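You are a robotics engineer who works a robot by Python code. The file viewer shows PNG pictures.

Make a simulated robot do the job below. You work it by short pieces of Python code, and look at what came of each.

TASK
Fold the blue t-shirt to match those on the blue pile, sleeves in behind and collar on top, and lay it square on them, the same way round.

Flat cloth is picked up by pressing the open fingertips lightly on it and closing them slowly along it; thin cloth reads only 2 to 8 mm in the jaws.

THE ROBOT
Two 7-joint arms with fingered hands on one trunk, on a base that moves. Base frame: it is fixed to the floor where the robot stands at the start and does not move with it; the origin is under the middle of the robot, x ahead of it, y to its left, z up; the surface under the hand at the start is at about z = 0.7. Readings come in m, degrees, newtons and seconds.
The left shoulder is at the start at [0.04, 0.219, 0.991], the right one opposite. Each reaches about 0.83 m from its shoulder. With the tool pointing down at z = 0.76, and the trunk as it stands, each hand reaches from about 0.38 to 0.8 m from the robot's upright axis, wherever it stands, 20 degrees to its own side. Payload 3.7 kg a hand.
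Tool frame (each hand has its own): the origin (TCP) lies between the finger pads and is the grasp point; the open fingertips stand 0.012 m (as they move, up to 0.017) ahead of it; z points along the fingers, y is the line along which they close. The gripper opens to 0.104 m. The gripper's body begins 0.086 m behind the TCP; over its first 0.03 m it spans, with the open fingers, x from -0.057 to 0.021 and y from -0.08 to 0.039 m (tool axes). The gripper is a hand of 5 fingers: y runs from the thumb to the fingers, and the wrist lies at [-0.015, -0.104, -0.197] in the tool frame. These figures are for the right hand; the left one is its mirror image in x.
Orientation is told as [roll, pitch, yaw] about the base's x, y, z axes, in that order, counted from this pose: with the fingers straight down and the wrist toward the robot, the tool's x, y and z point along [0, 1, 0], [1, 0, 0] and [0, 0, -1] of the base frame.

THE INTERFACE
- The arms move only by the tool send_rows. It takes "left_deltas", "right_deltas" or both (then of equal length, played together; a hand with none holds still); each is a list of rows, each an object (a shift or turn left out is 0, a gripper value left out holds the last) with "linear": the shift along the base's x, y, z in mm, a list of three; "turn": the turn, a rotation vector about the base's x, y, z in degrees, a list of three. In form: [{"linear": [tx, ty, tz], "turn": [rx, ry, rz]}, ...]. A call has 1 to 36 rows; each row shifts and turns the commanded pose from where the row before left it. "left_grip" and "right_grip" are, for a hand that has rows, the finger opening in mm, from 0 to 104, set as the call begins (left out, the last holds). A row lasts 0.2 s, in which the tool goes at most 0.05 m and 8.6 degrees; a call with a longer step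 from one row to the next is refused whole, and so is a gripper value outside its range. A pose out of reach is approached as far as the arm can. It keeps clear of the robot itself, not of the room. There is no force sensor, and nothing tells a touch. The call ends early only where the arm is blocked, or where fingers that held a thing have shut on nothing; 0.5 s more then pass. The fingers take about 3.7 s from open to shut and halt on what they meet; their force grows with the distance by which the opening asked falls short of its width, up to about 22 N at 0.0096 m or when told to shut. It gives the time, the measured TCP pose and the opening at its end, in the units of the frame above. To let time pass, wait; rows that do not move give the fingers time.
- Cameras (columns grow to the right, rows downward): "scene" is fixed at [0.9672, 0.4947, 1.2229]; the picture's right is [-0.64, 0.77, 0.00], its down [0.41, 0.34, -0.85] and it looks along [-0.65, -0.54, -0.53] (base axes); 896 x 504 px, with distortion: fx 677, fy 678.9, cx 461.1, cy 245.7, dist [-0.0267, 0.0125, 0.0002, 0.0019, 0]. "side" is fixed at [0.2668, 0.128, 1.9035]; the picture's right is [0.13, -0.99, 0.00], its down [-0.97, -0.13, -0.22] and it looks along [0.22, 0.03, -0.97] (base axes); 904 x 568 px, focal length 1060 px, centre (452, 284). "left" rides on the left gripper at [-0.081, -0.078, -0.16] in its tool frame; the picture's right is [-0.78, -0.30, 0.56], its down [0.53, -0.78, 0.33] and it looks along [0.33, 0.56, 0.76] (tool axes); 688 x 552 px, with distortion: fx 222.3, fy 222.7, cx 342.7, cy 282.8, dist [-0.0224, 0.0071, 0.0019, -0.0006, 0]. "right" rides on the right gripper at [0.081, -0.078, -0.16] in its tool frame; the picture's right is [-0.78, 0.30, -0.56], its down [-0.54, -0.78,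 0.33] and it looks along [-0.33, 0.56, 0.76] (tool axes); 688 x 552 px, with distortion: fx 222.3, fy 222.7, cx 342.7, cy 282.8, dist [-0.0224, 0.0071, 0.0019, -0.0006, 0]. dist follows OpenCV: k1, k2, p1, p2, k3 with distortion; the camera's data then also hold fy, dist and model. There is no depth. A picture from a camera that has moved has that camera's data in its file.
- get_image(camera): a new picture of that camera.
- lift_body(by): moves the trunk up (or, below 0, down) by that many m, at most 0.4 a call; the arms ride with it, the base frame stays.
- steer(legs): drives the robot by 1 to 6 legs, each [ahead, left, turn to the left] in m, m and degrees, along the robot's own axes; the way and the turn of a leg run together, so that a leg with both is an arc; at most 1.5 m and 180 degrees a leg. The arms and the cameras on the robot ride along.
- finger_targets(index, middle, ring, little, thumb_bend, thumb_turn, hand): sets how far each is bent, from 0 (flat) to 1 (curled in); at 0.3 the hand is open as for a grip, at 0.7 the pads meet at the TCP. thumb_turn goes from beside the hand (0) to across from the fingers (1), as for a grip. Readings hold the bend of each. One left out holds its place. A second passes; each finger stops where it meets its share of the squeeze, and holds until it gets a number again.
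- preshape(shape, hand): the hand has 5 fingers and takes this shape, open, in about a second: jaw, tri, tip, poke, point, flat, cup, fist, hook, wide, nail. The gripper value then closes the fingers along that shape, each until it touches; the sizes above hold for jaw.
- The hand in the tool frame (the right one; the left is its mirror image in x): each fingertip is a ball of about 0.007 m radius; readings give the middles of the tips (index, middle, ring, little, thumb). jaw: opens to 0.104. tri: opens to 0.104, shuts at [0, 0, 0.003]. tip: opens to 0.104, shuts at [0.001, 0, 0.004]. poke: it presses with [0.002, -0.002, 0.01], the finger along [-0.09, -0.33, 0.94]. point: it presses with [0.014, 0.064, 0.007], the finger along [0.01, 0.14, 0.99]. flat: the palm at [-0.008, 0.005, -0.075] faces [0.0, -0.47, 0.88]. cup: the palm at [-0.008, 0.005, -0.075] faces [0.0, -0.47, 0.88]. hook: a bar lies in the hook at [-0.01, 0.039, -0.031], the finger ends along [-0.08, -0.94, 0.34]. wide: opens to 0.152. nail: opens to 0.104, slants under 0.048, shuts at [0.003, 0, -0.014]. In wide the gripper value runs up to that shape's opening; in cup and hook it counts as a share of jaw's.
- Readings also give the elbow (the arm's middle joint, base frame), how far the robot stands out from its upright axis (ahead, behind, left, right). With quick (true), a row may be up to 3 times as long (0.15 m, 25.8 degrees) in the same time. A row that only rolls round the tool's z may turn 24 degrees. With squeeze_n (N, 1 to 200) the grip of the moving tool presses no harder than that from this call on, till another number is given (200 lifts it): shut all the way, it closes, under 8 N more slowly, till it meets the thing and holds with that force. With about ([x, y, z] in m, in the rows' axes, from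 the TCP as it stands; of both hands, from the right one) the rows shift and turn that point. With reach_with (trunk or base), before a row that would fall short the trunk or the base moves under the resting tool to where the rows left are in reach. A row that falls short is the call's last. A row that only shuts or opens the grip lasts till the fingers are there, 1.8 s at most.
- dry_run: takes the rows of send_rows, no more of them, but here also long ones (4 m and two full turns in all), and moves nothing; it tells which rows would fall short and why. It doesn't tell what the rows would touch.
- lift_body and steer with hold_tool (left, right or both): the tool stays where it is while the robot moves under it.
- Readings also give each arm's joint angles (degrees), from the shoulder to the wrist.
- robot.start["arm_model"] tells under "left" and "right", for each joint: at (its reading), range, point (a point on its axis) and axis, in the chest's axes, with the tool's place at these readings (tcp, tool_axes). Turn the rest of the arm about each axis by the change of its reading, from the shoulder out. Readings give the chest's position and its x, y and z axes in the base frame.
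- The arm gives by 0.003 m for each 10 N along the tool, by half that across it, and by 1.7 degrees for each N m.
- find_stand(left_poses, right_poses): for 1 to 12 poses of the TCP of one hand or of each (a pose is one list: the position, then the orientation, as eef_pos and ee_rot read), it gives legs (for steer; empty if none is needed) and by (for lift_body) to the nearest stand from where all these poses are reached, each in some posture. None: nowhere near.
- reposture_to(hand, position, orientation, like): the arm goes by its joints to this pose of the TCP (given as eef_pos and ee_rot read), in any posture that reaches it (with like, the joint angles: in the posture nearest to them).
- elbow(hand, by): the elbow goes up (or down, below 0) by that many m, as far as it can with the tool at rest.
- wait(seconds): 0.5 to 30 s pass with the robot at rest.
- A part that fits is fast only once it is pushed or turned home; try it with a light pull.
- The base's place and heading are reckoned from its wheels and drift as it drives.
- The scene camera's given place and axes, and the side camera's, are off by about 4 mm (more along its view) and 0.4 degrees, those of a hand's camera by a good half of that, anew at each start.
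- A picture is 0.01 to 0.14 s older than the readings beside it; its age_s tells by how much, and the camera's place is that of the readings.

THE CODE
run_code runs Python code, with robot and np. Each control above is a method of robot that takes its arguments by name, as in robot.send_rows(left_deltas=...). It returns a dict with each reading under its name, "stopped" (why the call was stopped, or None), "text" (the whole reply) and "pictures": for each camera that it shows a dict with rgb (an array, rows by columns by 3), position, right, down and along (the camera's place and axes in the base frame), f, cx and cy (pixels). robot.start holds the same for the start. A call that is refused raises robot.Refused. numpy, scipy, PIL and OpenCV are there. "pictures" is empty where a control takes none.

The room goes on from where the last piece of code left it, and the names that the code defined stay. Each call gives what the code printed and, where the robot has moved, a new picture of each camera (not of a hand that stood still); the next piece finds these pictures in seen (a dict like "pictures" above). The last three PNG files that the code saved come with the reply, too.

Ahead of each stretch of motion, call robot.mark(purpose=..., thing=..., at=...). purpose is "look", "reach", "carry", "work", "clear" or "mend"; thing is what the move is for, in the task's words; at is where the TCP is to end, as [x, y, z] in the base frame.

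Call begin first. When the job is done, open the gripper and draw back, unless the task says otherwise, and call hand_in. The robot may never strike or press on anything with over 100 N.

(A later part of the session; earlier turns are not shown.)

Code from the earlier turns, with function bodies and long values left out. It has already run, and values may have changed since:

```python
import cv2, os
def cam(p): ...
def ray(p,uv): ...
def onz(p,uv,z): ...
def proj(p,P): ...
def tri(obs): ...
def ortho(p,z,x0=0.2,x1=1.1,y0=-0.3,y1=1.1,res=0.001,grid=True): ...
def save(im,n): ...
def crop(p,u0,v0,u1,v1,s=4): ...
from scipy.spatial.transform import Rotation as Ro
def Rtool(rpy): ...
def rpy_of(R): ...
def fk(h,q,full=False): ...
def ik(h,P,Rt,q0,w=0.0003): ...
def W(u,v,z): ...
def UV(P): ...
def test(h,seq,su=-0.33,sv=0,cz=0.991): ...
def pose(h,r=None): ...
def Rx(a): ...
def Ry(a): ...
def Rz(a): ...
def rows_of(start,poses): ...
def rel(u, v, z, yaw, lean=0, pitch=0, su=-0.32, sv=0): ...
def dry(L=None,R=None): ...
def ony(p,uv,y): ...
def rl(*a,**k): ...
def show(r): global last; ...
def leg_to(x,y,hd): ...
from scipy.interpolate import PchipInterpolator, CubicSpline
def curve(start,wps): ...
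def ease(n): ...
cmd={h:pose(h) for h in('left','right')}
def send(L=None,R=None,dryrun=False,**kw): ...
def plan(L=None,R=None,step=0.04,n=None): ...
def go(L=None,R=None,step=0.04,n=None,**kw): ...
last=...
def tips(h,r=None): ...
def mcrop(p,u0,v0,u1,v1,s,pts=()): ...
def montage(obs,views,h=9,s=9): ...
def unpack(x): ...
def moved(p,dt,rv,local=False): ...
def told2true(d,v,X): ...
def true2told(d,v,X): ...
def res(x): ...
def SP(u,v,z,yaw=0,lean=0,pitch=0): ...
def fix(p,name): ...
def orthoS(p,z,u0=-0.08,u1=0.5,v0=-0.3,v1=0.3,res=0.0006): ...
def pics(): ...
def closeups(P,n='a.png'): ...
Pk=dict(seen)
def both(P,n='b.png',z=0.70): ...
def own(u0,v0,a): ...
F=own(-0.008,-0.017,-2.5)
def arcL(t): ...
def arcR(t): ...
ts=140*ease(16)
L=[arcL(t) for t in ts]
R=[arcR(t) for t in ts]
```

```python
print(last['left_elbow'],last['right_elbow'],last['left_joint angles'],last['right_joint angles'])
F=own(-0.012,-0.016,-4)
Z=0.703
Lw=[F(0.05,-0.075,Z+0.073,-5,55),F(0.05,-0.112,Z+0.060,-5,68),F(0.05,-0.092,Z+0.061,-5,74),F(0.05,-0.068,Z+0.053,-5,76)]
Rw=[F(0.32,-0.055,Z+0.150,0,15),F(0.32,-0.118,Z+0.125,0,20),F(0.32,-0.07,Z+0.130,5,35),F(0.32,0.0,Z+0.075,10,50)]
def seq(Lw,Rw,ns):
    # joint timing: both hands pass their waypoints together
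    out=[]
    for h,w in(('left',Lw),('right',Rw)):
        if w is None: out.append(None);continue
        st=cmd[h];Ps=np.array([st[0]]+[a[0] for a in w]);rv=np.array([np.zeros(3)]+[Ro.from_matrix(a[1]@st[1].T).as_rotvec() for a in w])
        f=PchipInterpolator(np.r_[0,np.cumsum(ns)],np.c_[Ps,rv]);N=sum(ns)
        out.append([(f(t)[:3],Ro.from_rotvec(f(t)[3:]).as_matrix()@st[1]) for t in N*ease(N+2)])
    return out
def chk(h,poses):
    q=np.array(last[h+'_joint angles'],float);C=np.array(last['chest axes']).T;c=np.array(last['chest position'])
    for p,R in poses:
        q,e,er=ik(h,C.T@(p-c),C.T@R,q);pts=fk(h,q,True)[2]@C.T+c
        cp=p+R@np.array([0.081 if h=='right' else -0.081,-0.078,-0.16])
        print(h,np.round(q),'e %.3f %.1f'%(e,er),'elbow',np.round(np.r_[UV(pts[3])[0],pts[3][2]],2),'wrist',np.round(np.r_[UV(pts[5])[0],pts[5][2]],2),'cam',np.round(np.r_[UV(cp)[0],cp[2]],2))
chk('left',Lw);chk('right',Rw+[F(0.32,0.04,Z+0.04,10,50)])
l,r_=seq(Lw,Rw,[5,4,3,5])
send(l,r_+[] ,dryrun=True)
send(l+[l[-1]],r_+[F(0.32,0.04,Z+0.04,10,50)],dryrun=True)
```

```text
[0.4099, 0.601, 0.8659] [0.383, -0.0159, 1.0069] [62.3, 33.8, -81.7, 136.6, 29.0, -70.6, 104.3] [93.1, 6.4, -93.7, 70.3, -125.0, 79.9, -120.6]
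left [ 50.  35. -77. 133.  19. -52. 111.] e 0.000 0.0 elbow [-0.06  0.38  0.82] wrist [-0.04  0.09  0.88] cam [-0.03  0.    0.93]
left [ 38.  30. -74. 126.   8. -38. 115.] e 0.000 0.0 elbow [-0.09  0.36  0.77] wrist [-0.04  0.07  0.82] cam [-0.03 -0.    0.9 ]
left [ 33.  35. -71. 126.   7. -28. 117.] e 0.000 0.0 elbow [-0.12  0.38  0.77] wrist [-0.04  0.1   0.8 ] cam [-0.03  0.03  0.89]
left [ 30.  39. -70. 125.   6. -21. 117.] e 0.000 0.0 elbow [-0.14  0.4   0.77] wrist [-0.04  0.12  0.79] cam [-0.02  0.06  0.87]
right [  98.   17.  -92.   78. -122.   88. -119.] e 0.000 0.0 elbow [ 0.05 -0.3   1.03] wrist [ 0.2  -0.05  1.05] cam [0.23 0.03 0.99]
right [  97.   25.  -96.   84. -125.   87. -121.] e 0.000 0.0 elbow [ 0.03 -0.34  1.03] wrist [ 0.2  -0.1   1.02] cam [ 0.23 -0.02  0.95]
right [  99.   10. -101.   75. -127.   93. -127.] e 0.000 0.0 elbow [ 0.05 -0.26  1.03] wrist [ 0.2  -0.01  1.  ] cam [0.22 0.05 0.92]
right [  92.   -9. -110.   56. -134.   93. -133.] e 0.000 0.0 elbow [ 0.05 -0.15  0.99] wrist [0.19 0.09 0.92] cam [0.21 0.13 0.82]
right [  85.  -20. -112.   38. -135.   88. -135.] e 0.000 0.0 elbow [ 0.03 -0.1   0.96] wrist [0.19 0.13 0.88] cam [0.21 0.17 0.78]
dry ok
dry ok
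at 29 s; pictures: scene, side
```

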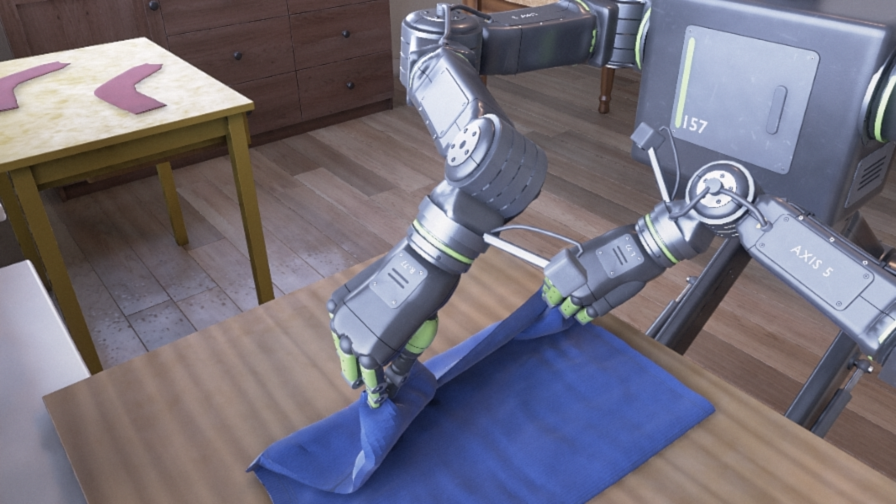

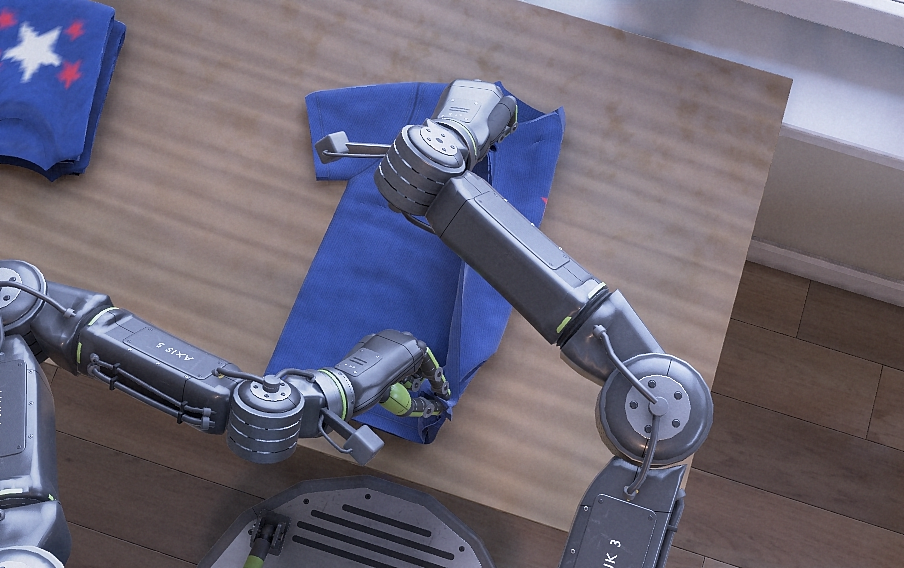

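```python
robot.mark(purpose='mend',thing='fold line of the right side of the blue t-shirt',at=[float(x) for x in Rw[1][0]])
l,r_=seq(Lw[:2],Rw[:2],[5,4])
r=send(l,r_);print(r['left_elbow'])
```

```text
stopped None
time 31.8
left_eef_pos [0.3768, 0.0932, 0.7644]
left_ee_rot [-68.0, -0.2, -19.2]
left_width 0.0
right_eef_pos [0.6372, 0.0212, 0.8289]
right_ee_rot [-20.0, -0.1, -14.0]
right_width 0.0
robot x, y, heading [0.0709, 0.27, -9.3]
chest position [0.0697, 0.2722, 0.9898]
left uvz [ 0.0295 -0.1321] 0.7644 err [-0.7 -0.7  1.4] tips [-0.0018, 0.0049, 0.0037] [0.0004, -0.0094, 0.0033] [0.69, 1.0, 1.0, 1.0, 0.7, 1.0]
right uvz [ 0.2985 -0.1573] 0.8289 err [-0.7 -1.2  0.9] tips [0.0016, 0.0064, 0.0056] [-0.0003, -0.0085, 0.0035] [0.66, 1.0, 1.0, 1.0, 0.7, 1.0]
["left joints allow a turn about the tool's z of: [340.0, -110.0]", "right joints allow a turn about the tool's z of: [90.0, -40.0]"]
[0.348, 0.595, 0.7748]
at 32 s; pictures: scene, right, left, side
```

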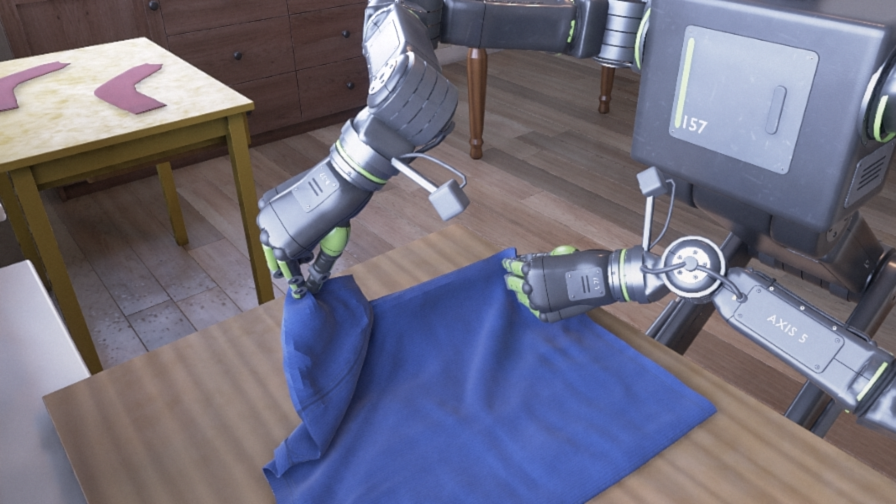

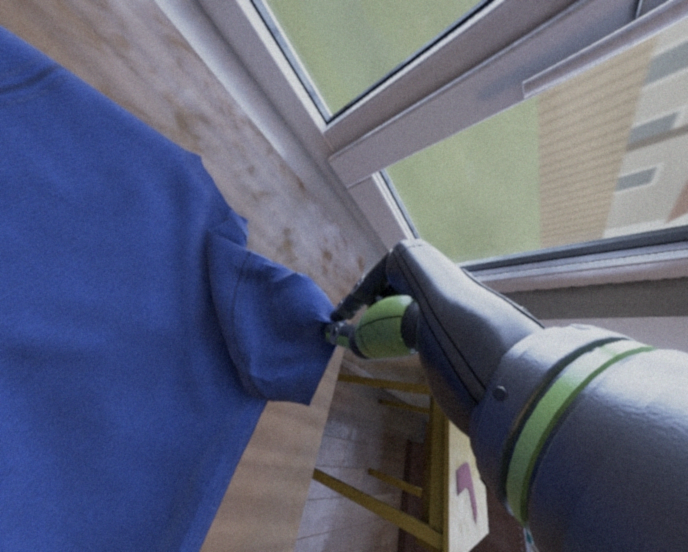

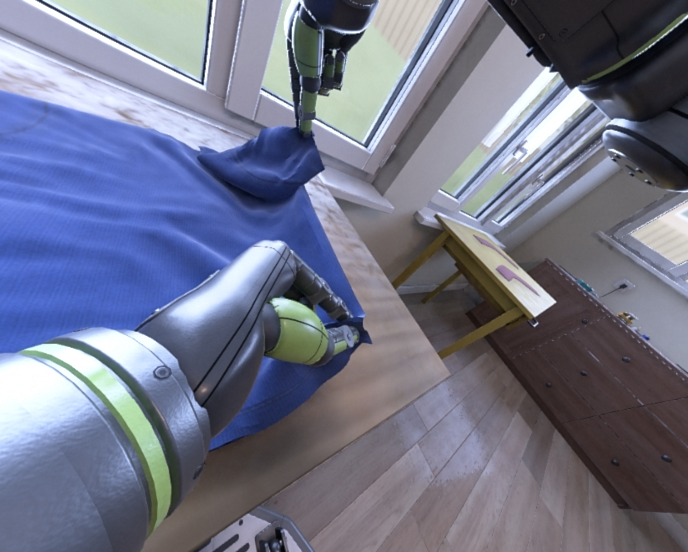

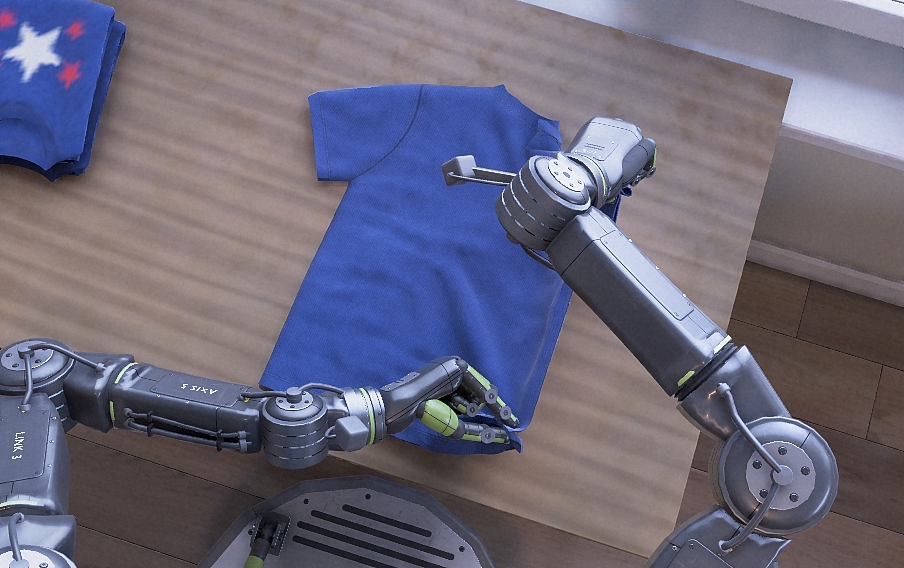

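```python
Pk.update(seen);both(Pk)
save(mcrop(Pk['scene'],200,230,650,504,3),'a.png')
save(mcrop(Pk['left'],180,120,460,440,3),'c.png')
```

```text
at 32 s; pictures: b.png, a.png, c.png
```

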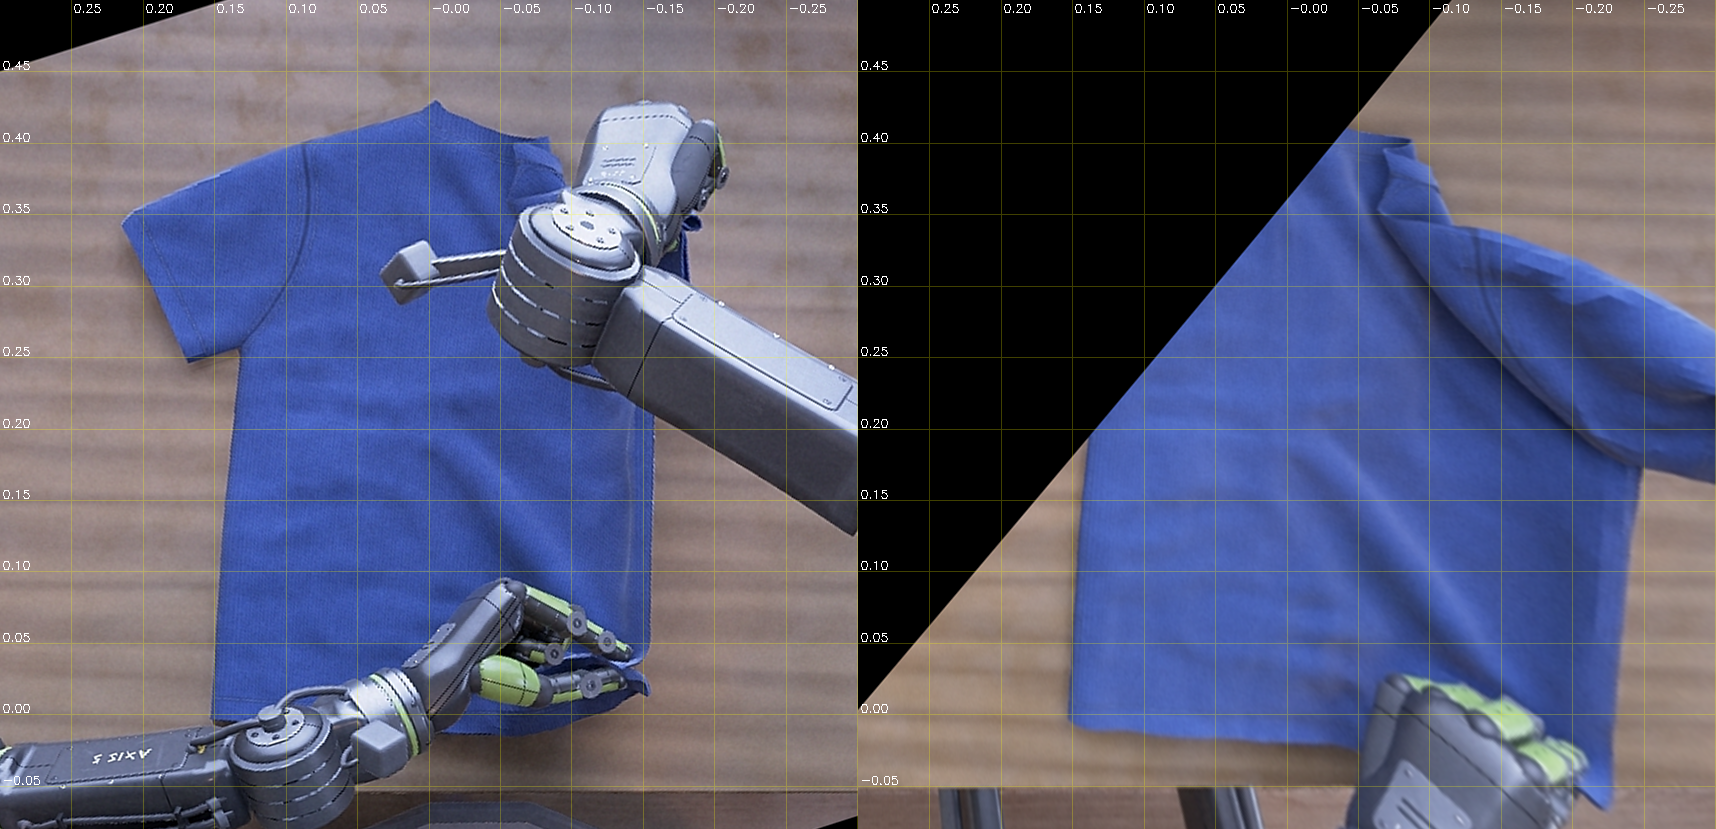

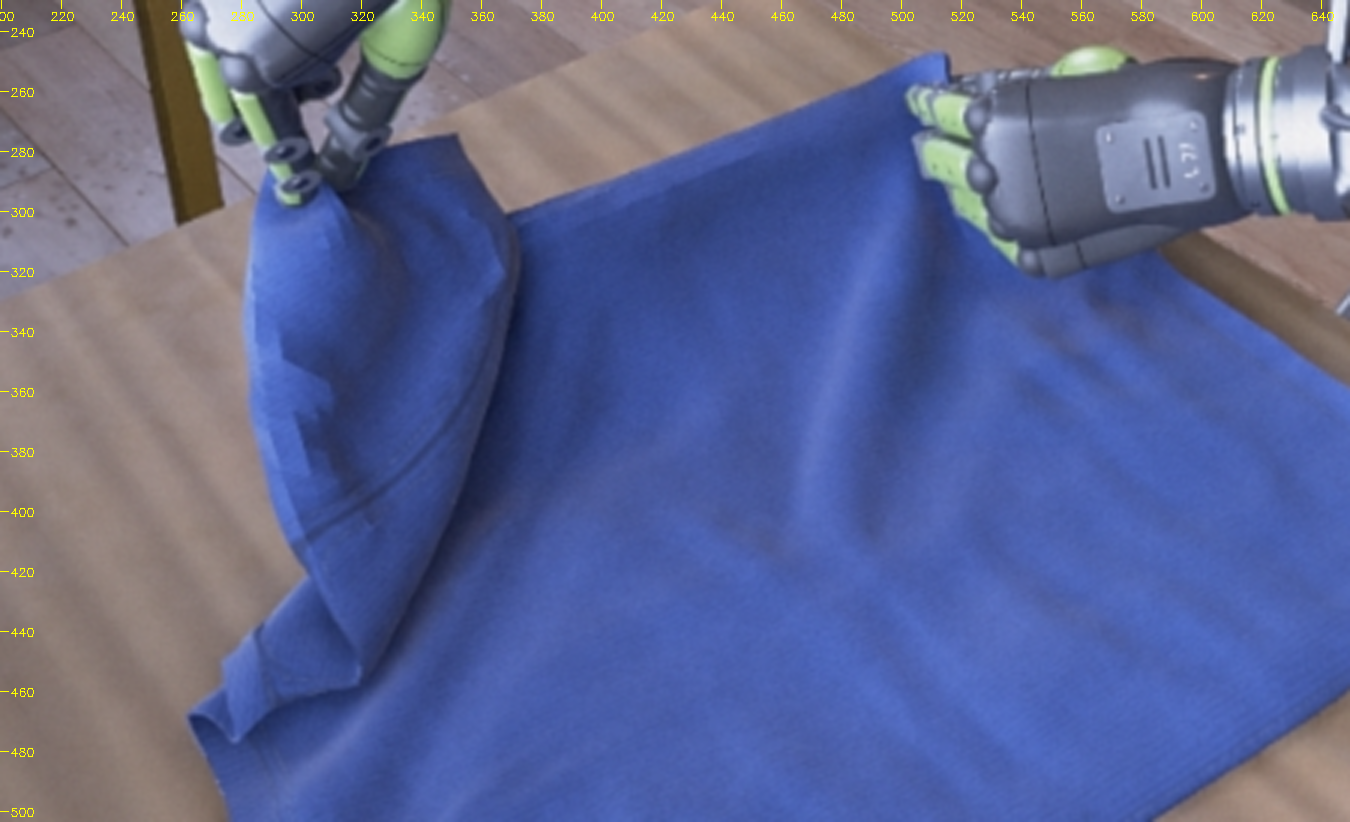

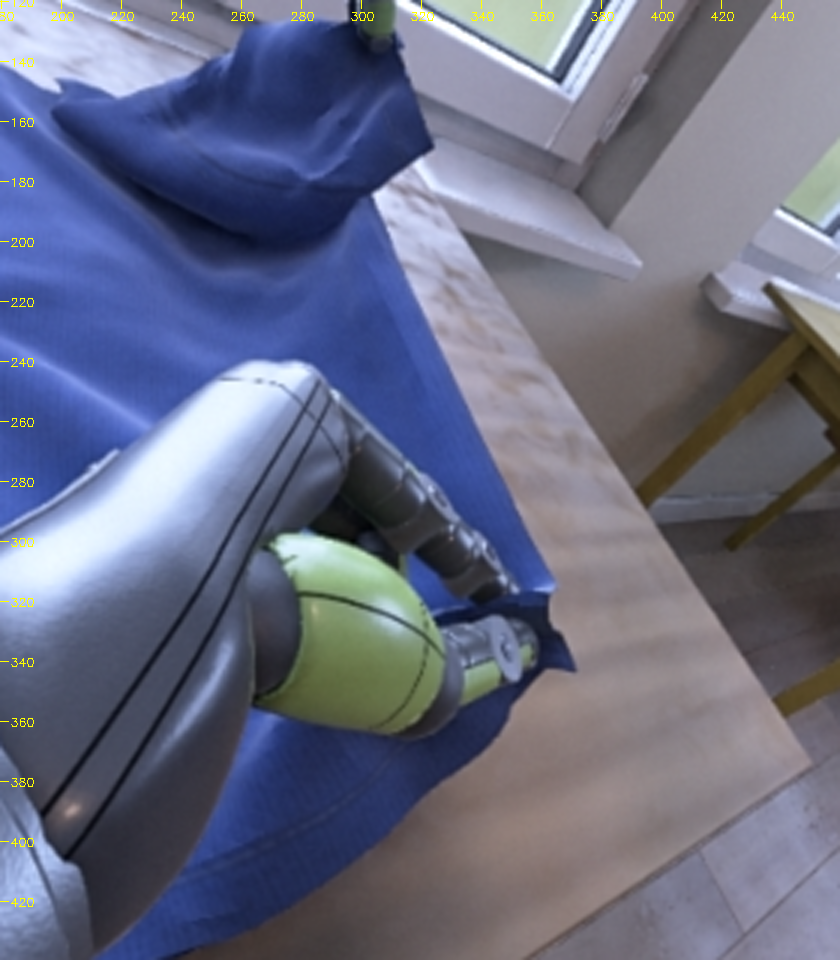

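```python
F=own(-0.014,-0.015,-5)
Lw=[F(0.055,-0.135,Z+0.052,-5,55),F(0.058,-0.150,Z+0.040,-5,45)]
Rw=[F(0.328,-0.185,Z+0.085,-10,10),F(0.330,-0.238,Z+0.032,-20,0)]
l,r_=seq(Lw,Rw,[3,3])
r=send(l,r_)
```

```text
stopped None
time 34.4
left_eef_pos [0.371, 0.0558, 0.7441]
left_ee_rot [-45.1, 0.0, -20.1]
left_width 0.0
right_eef_pos [0.6104, -0.1008, 0.736]
right_ee_rot [0.0, -0.2, -35.1]
right_width 0.0
robot x, y, heading [0.0709, 0.27, -9.3]
chest position [0.0692, 0.2711, 0.9906]
left uvz [ 0.0303 -0.1699] 0.7441 err [-0.5 -0.4  1.1] tips [-0.0018, 0.0049, 0.0037] [0.0004, -0.0094, 0.0033] [0.69, 1.0, 1.0, 1.0, 0.7, 1.0]
right uvz [ 0.2935 -0.2821] 0.736 err [-0.7 -1.1  1. ] tips [0.0016, 0.0064, 0.0056] [-0.0003, -0.0085, 0.0035] [0.66, 1.0, 1.0, 1.0, 0.7, 1.0]
["left joints allow a turn about the tool's z of: [350.0, -100.0]", "right joints allow a turn about the tool's z of: [100.0, -50.0]"]
at 34 s; pictures: scene, right, left, side
```

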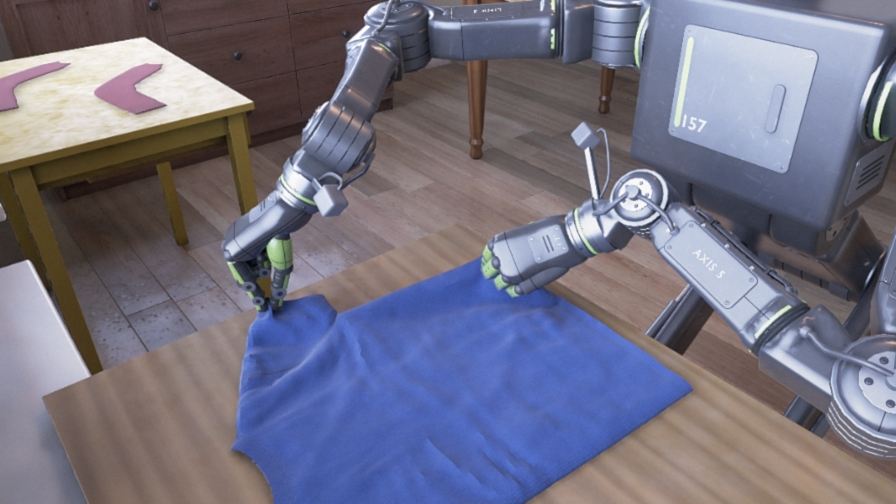

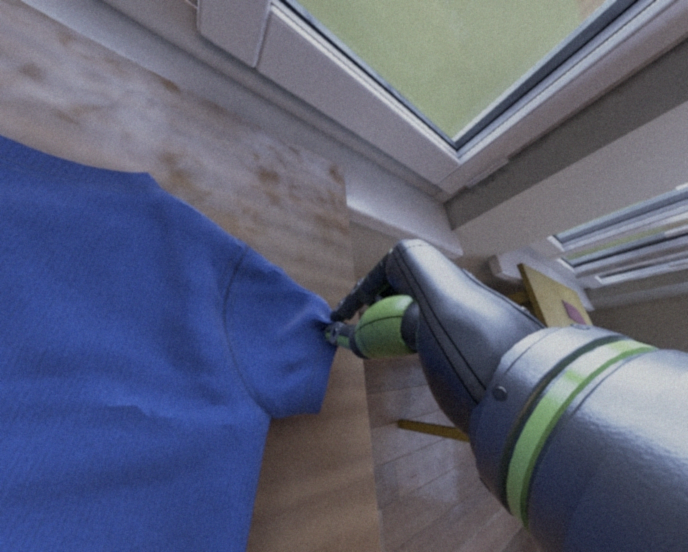

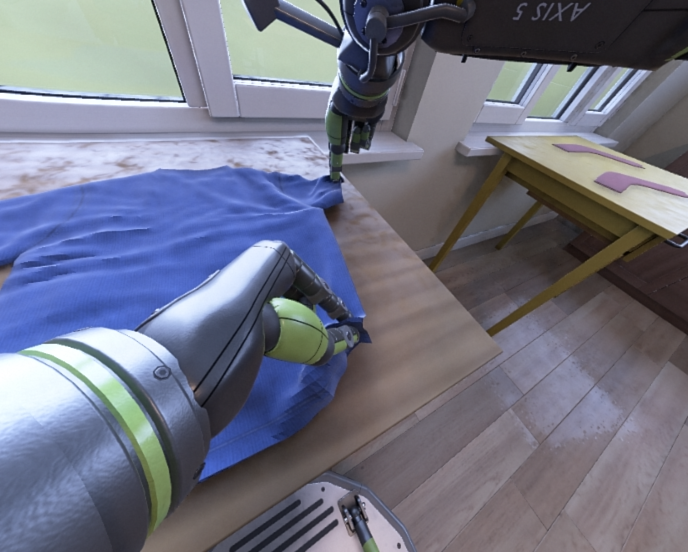

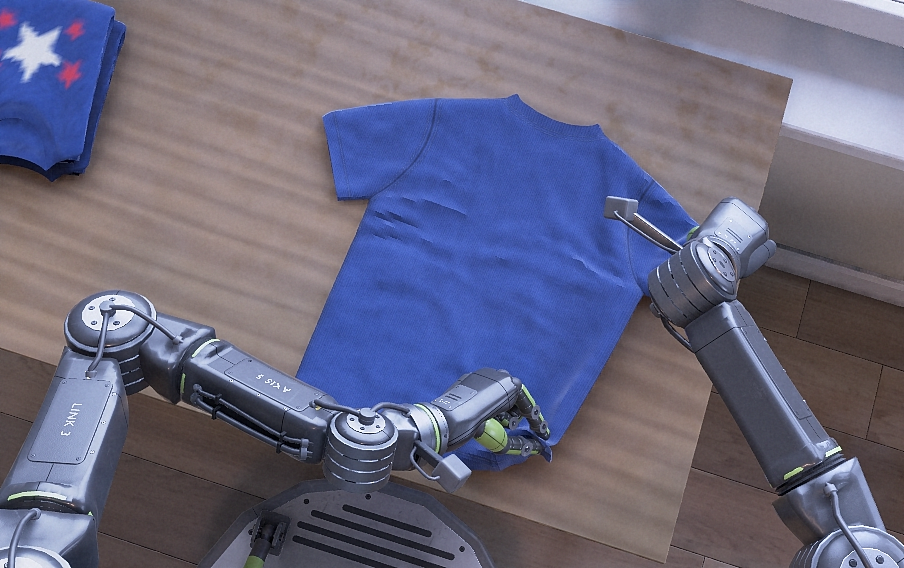

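```python
Pk.update(seen);both(Pk)
save(mcrop(Pk['scene'],170,230,620,504,3),'a.png')
```

```text
at 34 s; pictures: b.png, a.png
```

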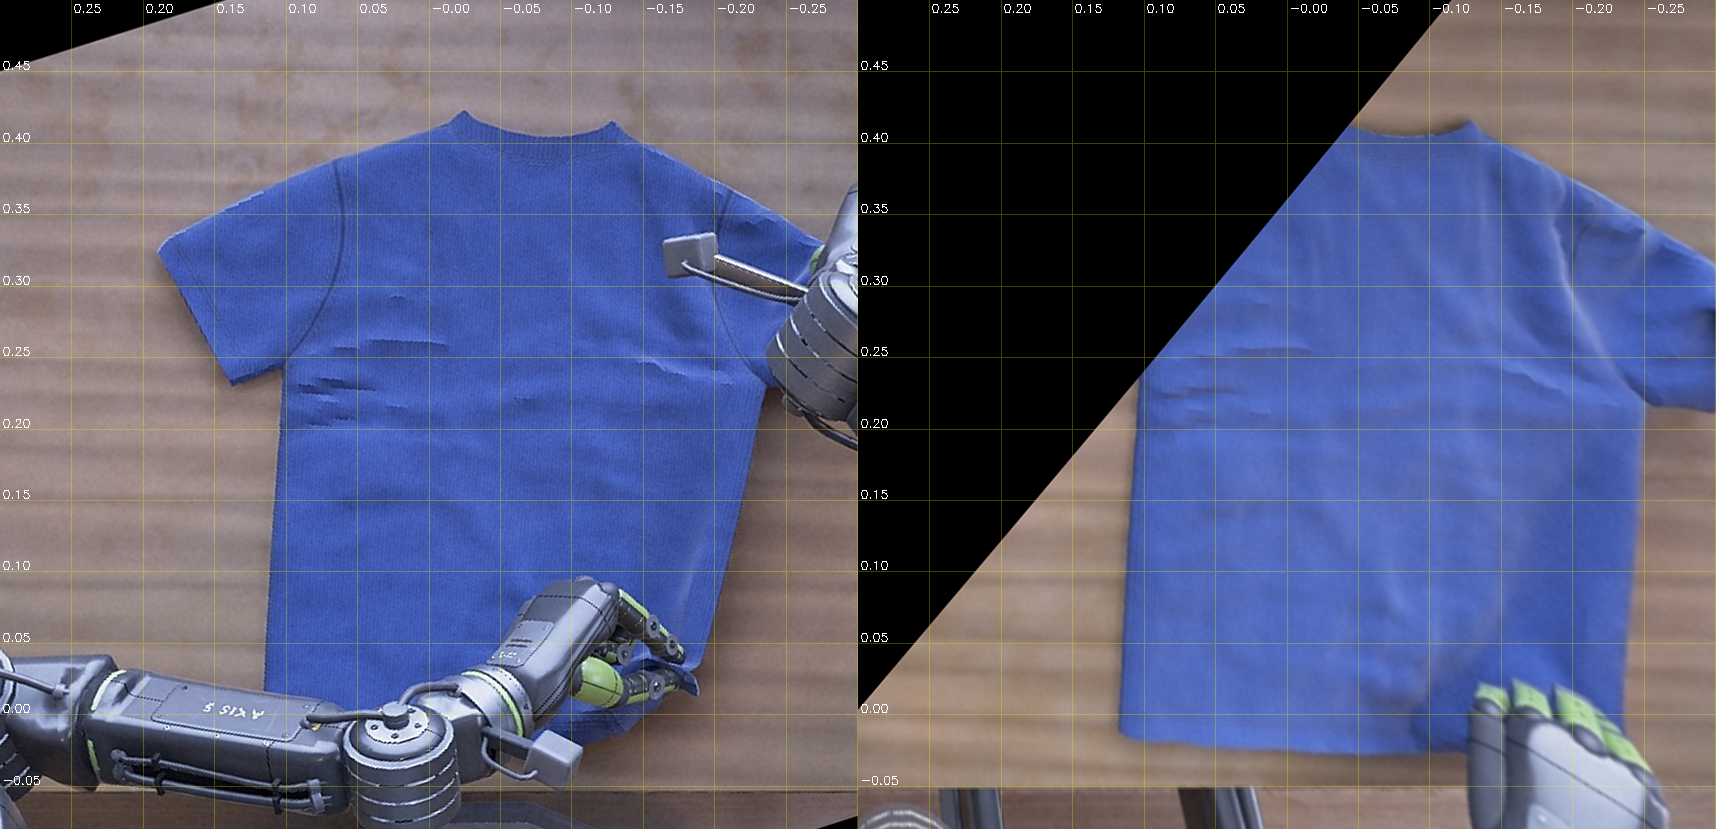

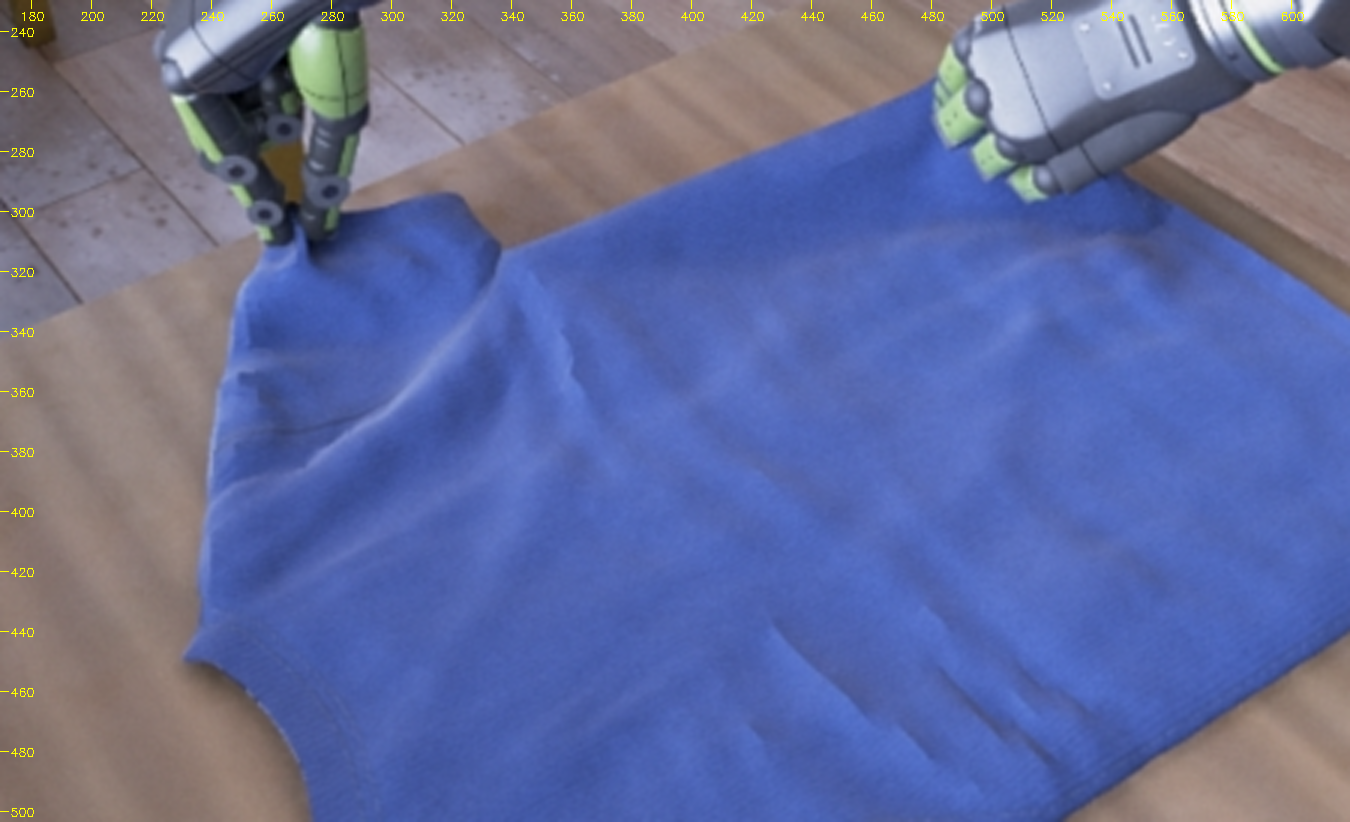

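```python
F=own(-0.027,-0.049,-3.5)
Lw=[F(0.068,-0.112,Z+0.047,-5,54),F(0.070,-0.102,Z+0.053,-5,65),F(0.069,-0.088,Z+0.054,-5,72),F(0.069,-0.078,Z+0.053,-5,74)]
Rw=[F(0.328,-0.165,Z+0.078,-14,8),F(0.329,-0.10,Z+0.113,-5,22),F(0.329,-0.045,Z+0.103,5,38),F(0.328,-0.012,Z+0.078,10,48)]
l,r_=seq(Lw,Rw,[5,6,5,4])
robot.mark(purpose='work',thing='fold the right side of the blue t-shirt in',at=[float(x) for x in F(0.33,0.04,Z+0.04)[0]])
if send(l,r_,dryrun=True): r=send(l,r_);print(r['left_elbow'])
```

```text
dry ok
stopped None
time 39.9
left_eef_pos [0.3841, 0.0932, 0.7571]
left_ee_rot [-74.1, 0.0, -18.6]
left_width 0.0
right_eef_pos [0.6512, 0.0956, 0.7818]
right_ee_rot [-47.9, -0.1, -3.5]
right_width 0.0
robot x, y, heading [0.0709, 0.27, -9.3]
chest position [0.0698, 0.2729, 0.9911]
left uvz [ 0.0367 -0.1308] 0.7571 err [-0.4  0.3  1.1] tips [-0.0018, 0.0049, 0.0037] [0.0004, -0.0094, 0.0033] [0.69, 1.0, 1.0, 1.0, 0.7, 1.0]
right uvz [ 0.2992 -0.0816] 0.7818 err [-0.6 -0.5  0.8] tips [0.0016, 0.0064, 0.0056] [-0.0003, -0.0085, 0.0035] [0.66, 1.0, 1.0, 1.0, 0.7, 1.0]
["left joints allow a turn about the tool's z of: [190.0, -120.0]", "right joints allow a turn about the tool's z of: [60.0, -40.0]"]
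[0.327, 0.6002, 0.761]
at 40 s; pictures: scene, right, left, side
```

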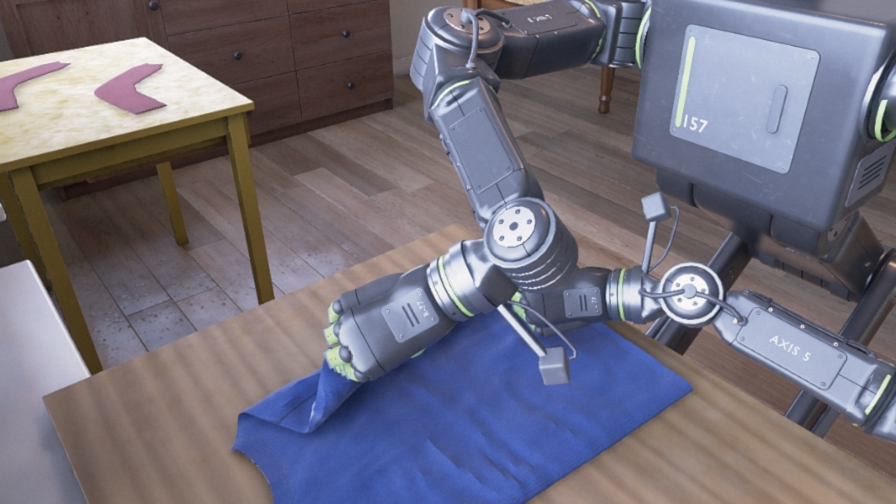

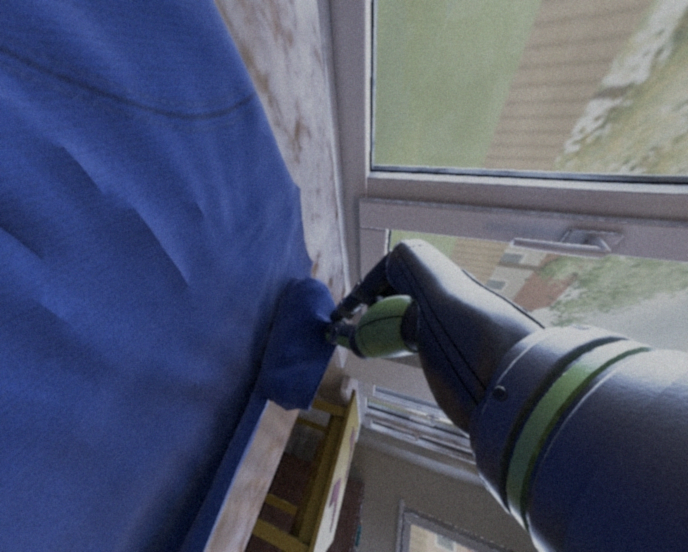

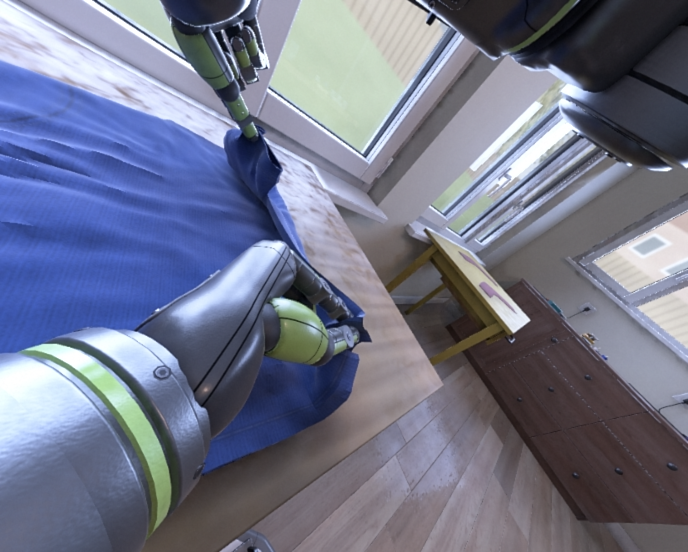

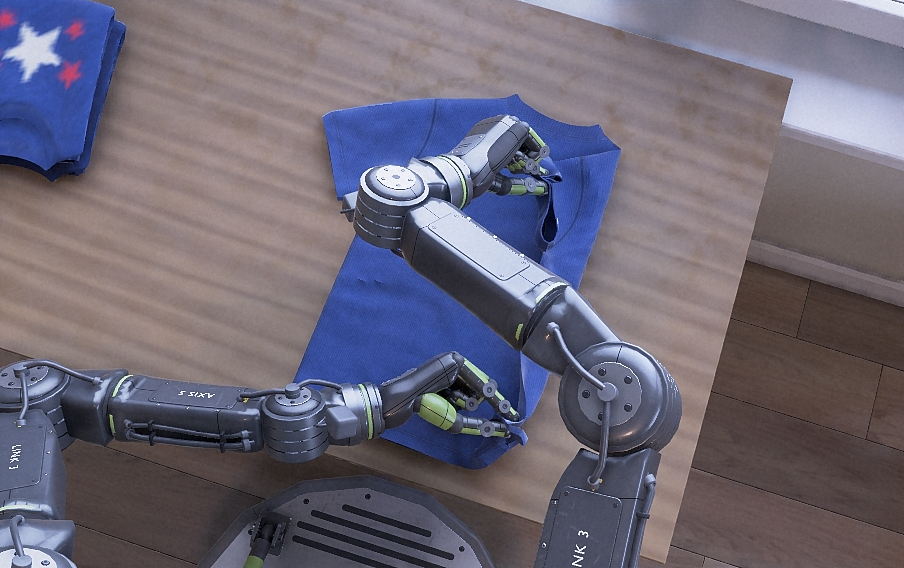

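```python
Pk.update(seen);both(Pk)
save(mcrop(Pk['scene'],170,230,620,504,3),'a.png')
save(mcrop(Pk['left'],180,120,460,460,3),'c.png')
```

```text
at 40 s; pictures: b.png, a.png, c.png
```

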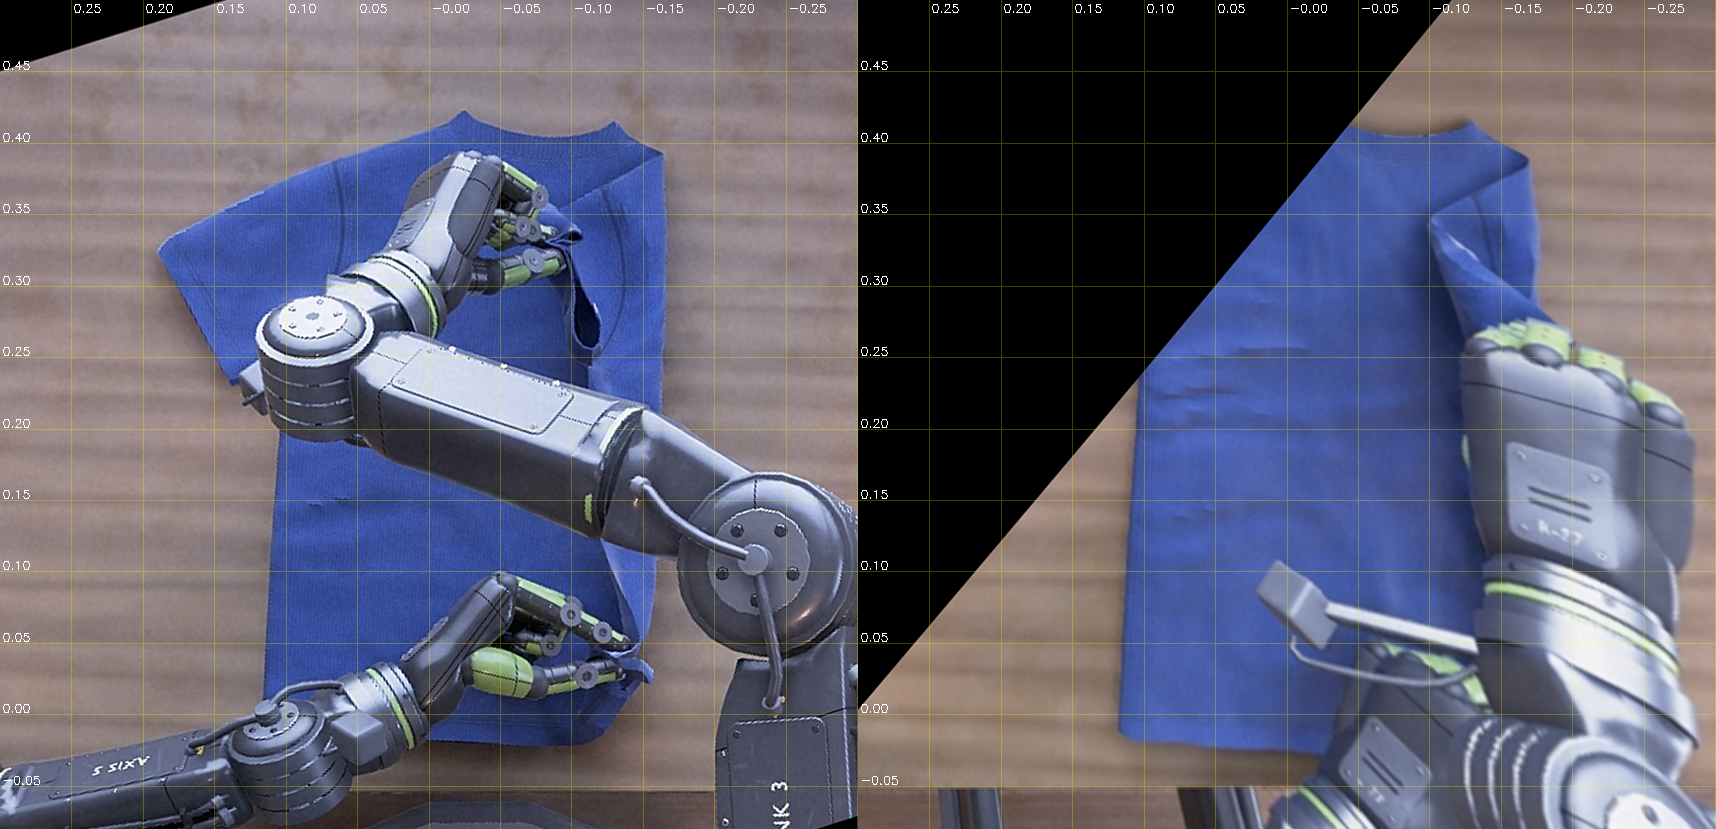

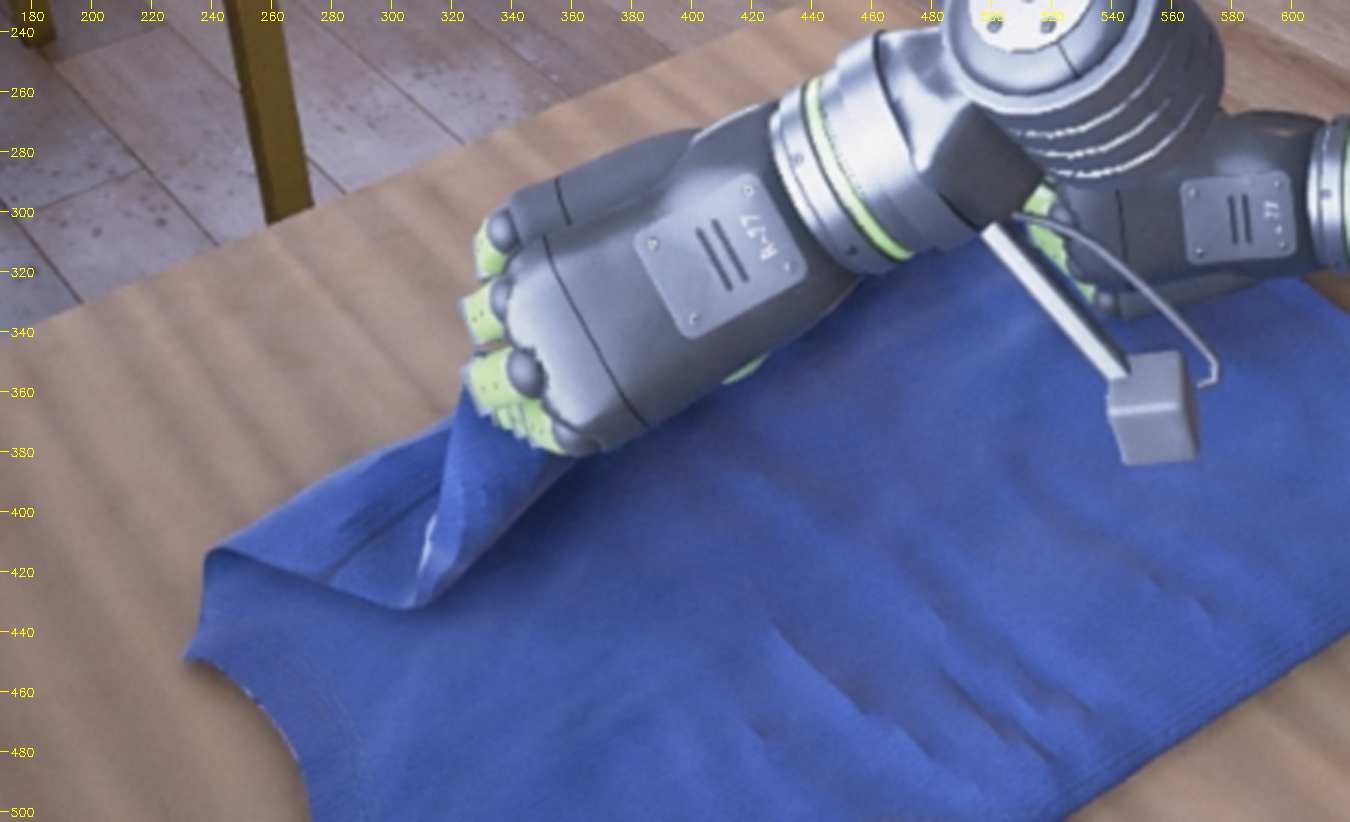

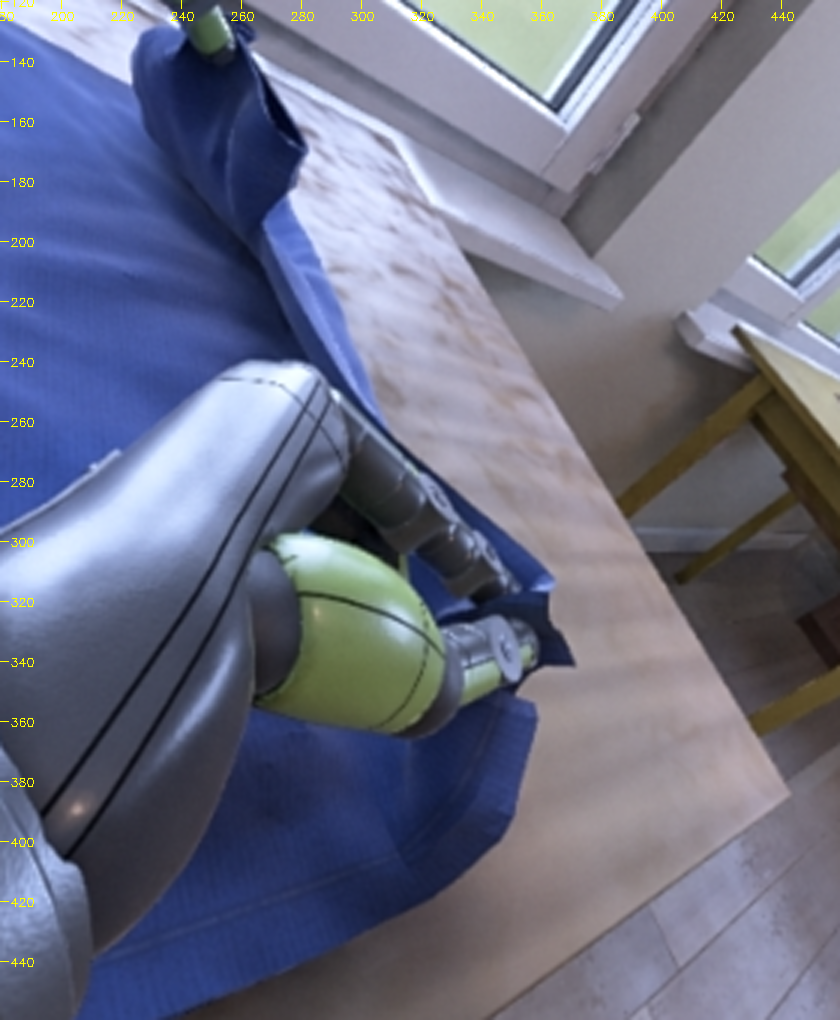

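```python
Lw=[F(0.067,-0.064,Z+0.050,-5,75)]
Rw=[F(0.325,0.028,Z+0.060,10,68)]
chk('right',Rw)
l,r_=seq(Lw,Rw,[5])
if send(l,r_,dryrun=True): r=send(l,r_);print(r['left_elbow'])
```

```text
right [  86.  -19. -120.   45. -139.   97. -139.] e 0.000 0.0 elbow [ 0.03 -0.11  0.96] wrist [0.18 0.12 0.85] cam [0.2  0.13 0.75]
dry ok
stopped None
time 42.5
left_eef_pos [0.3855, 0.1071, 0.7541]
left_ee_rot [-74.8, 0.0, -18.5]
left_width 0.0
right_eef_pos [0.6579, 0.1344, 0.7638]
right_ee_rot [-68.0, 0.0, -3.4]
right_width 0.0
robot x, y, heading [0.0709, 0.27, -9.3]
chest position [0.0698, 0.2734, 0.9908]
left uvz [ 0.0356 -0.1169] 0.7541 err [-0.3  0.2  1.1] tips [-0.0018, 0.0049, 0.0037] [0.0004, -0.0094, 0.0033] [0.69, 1.0, 1.0, 1.0, 0.7, 1.0]
right uvz [ 0.299  -0.0422] 0.7638 err [-0.3 -1.3  0.8] tips [0.0016, 0.0064, 0.0056] [-0.0003, -0.0085, 0.0035] [0.66, 1.0, 1.0, 1.0, 0.7, 1.0]
["left joints allow a turn about the tool's z of: [150.0, -90.0]", "right joints allow a turn about the tool's z of: [20.0, -30.0]"]
[0.3203, 0.614, 0.763]
at 43 s; pictures: scene, right, left, side
```

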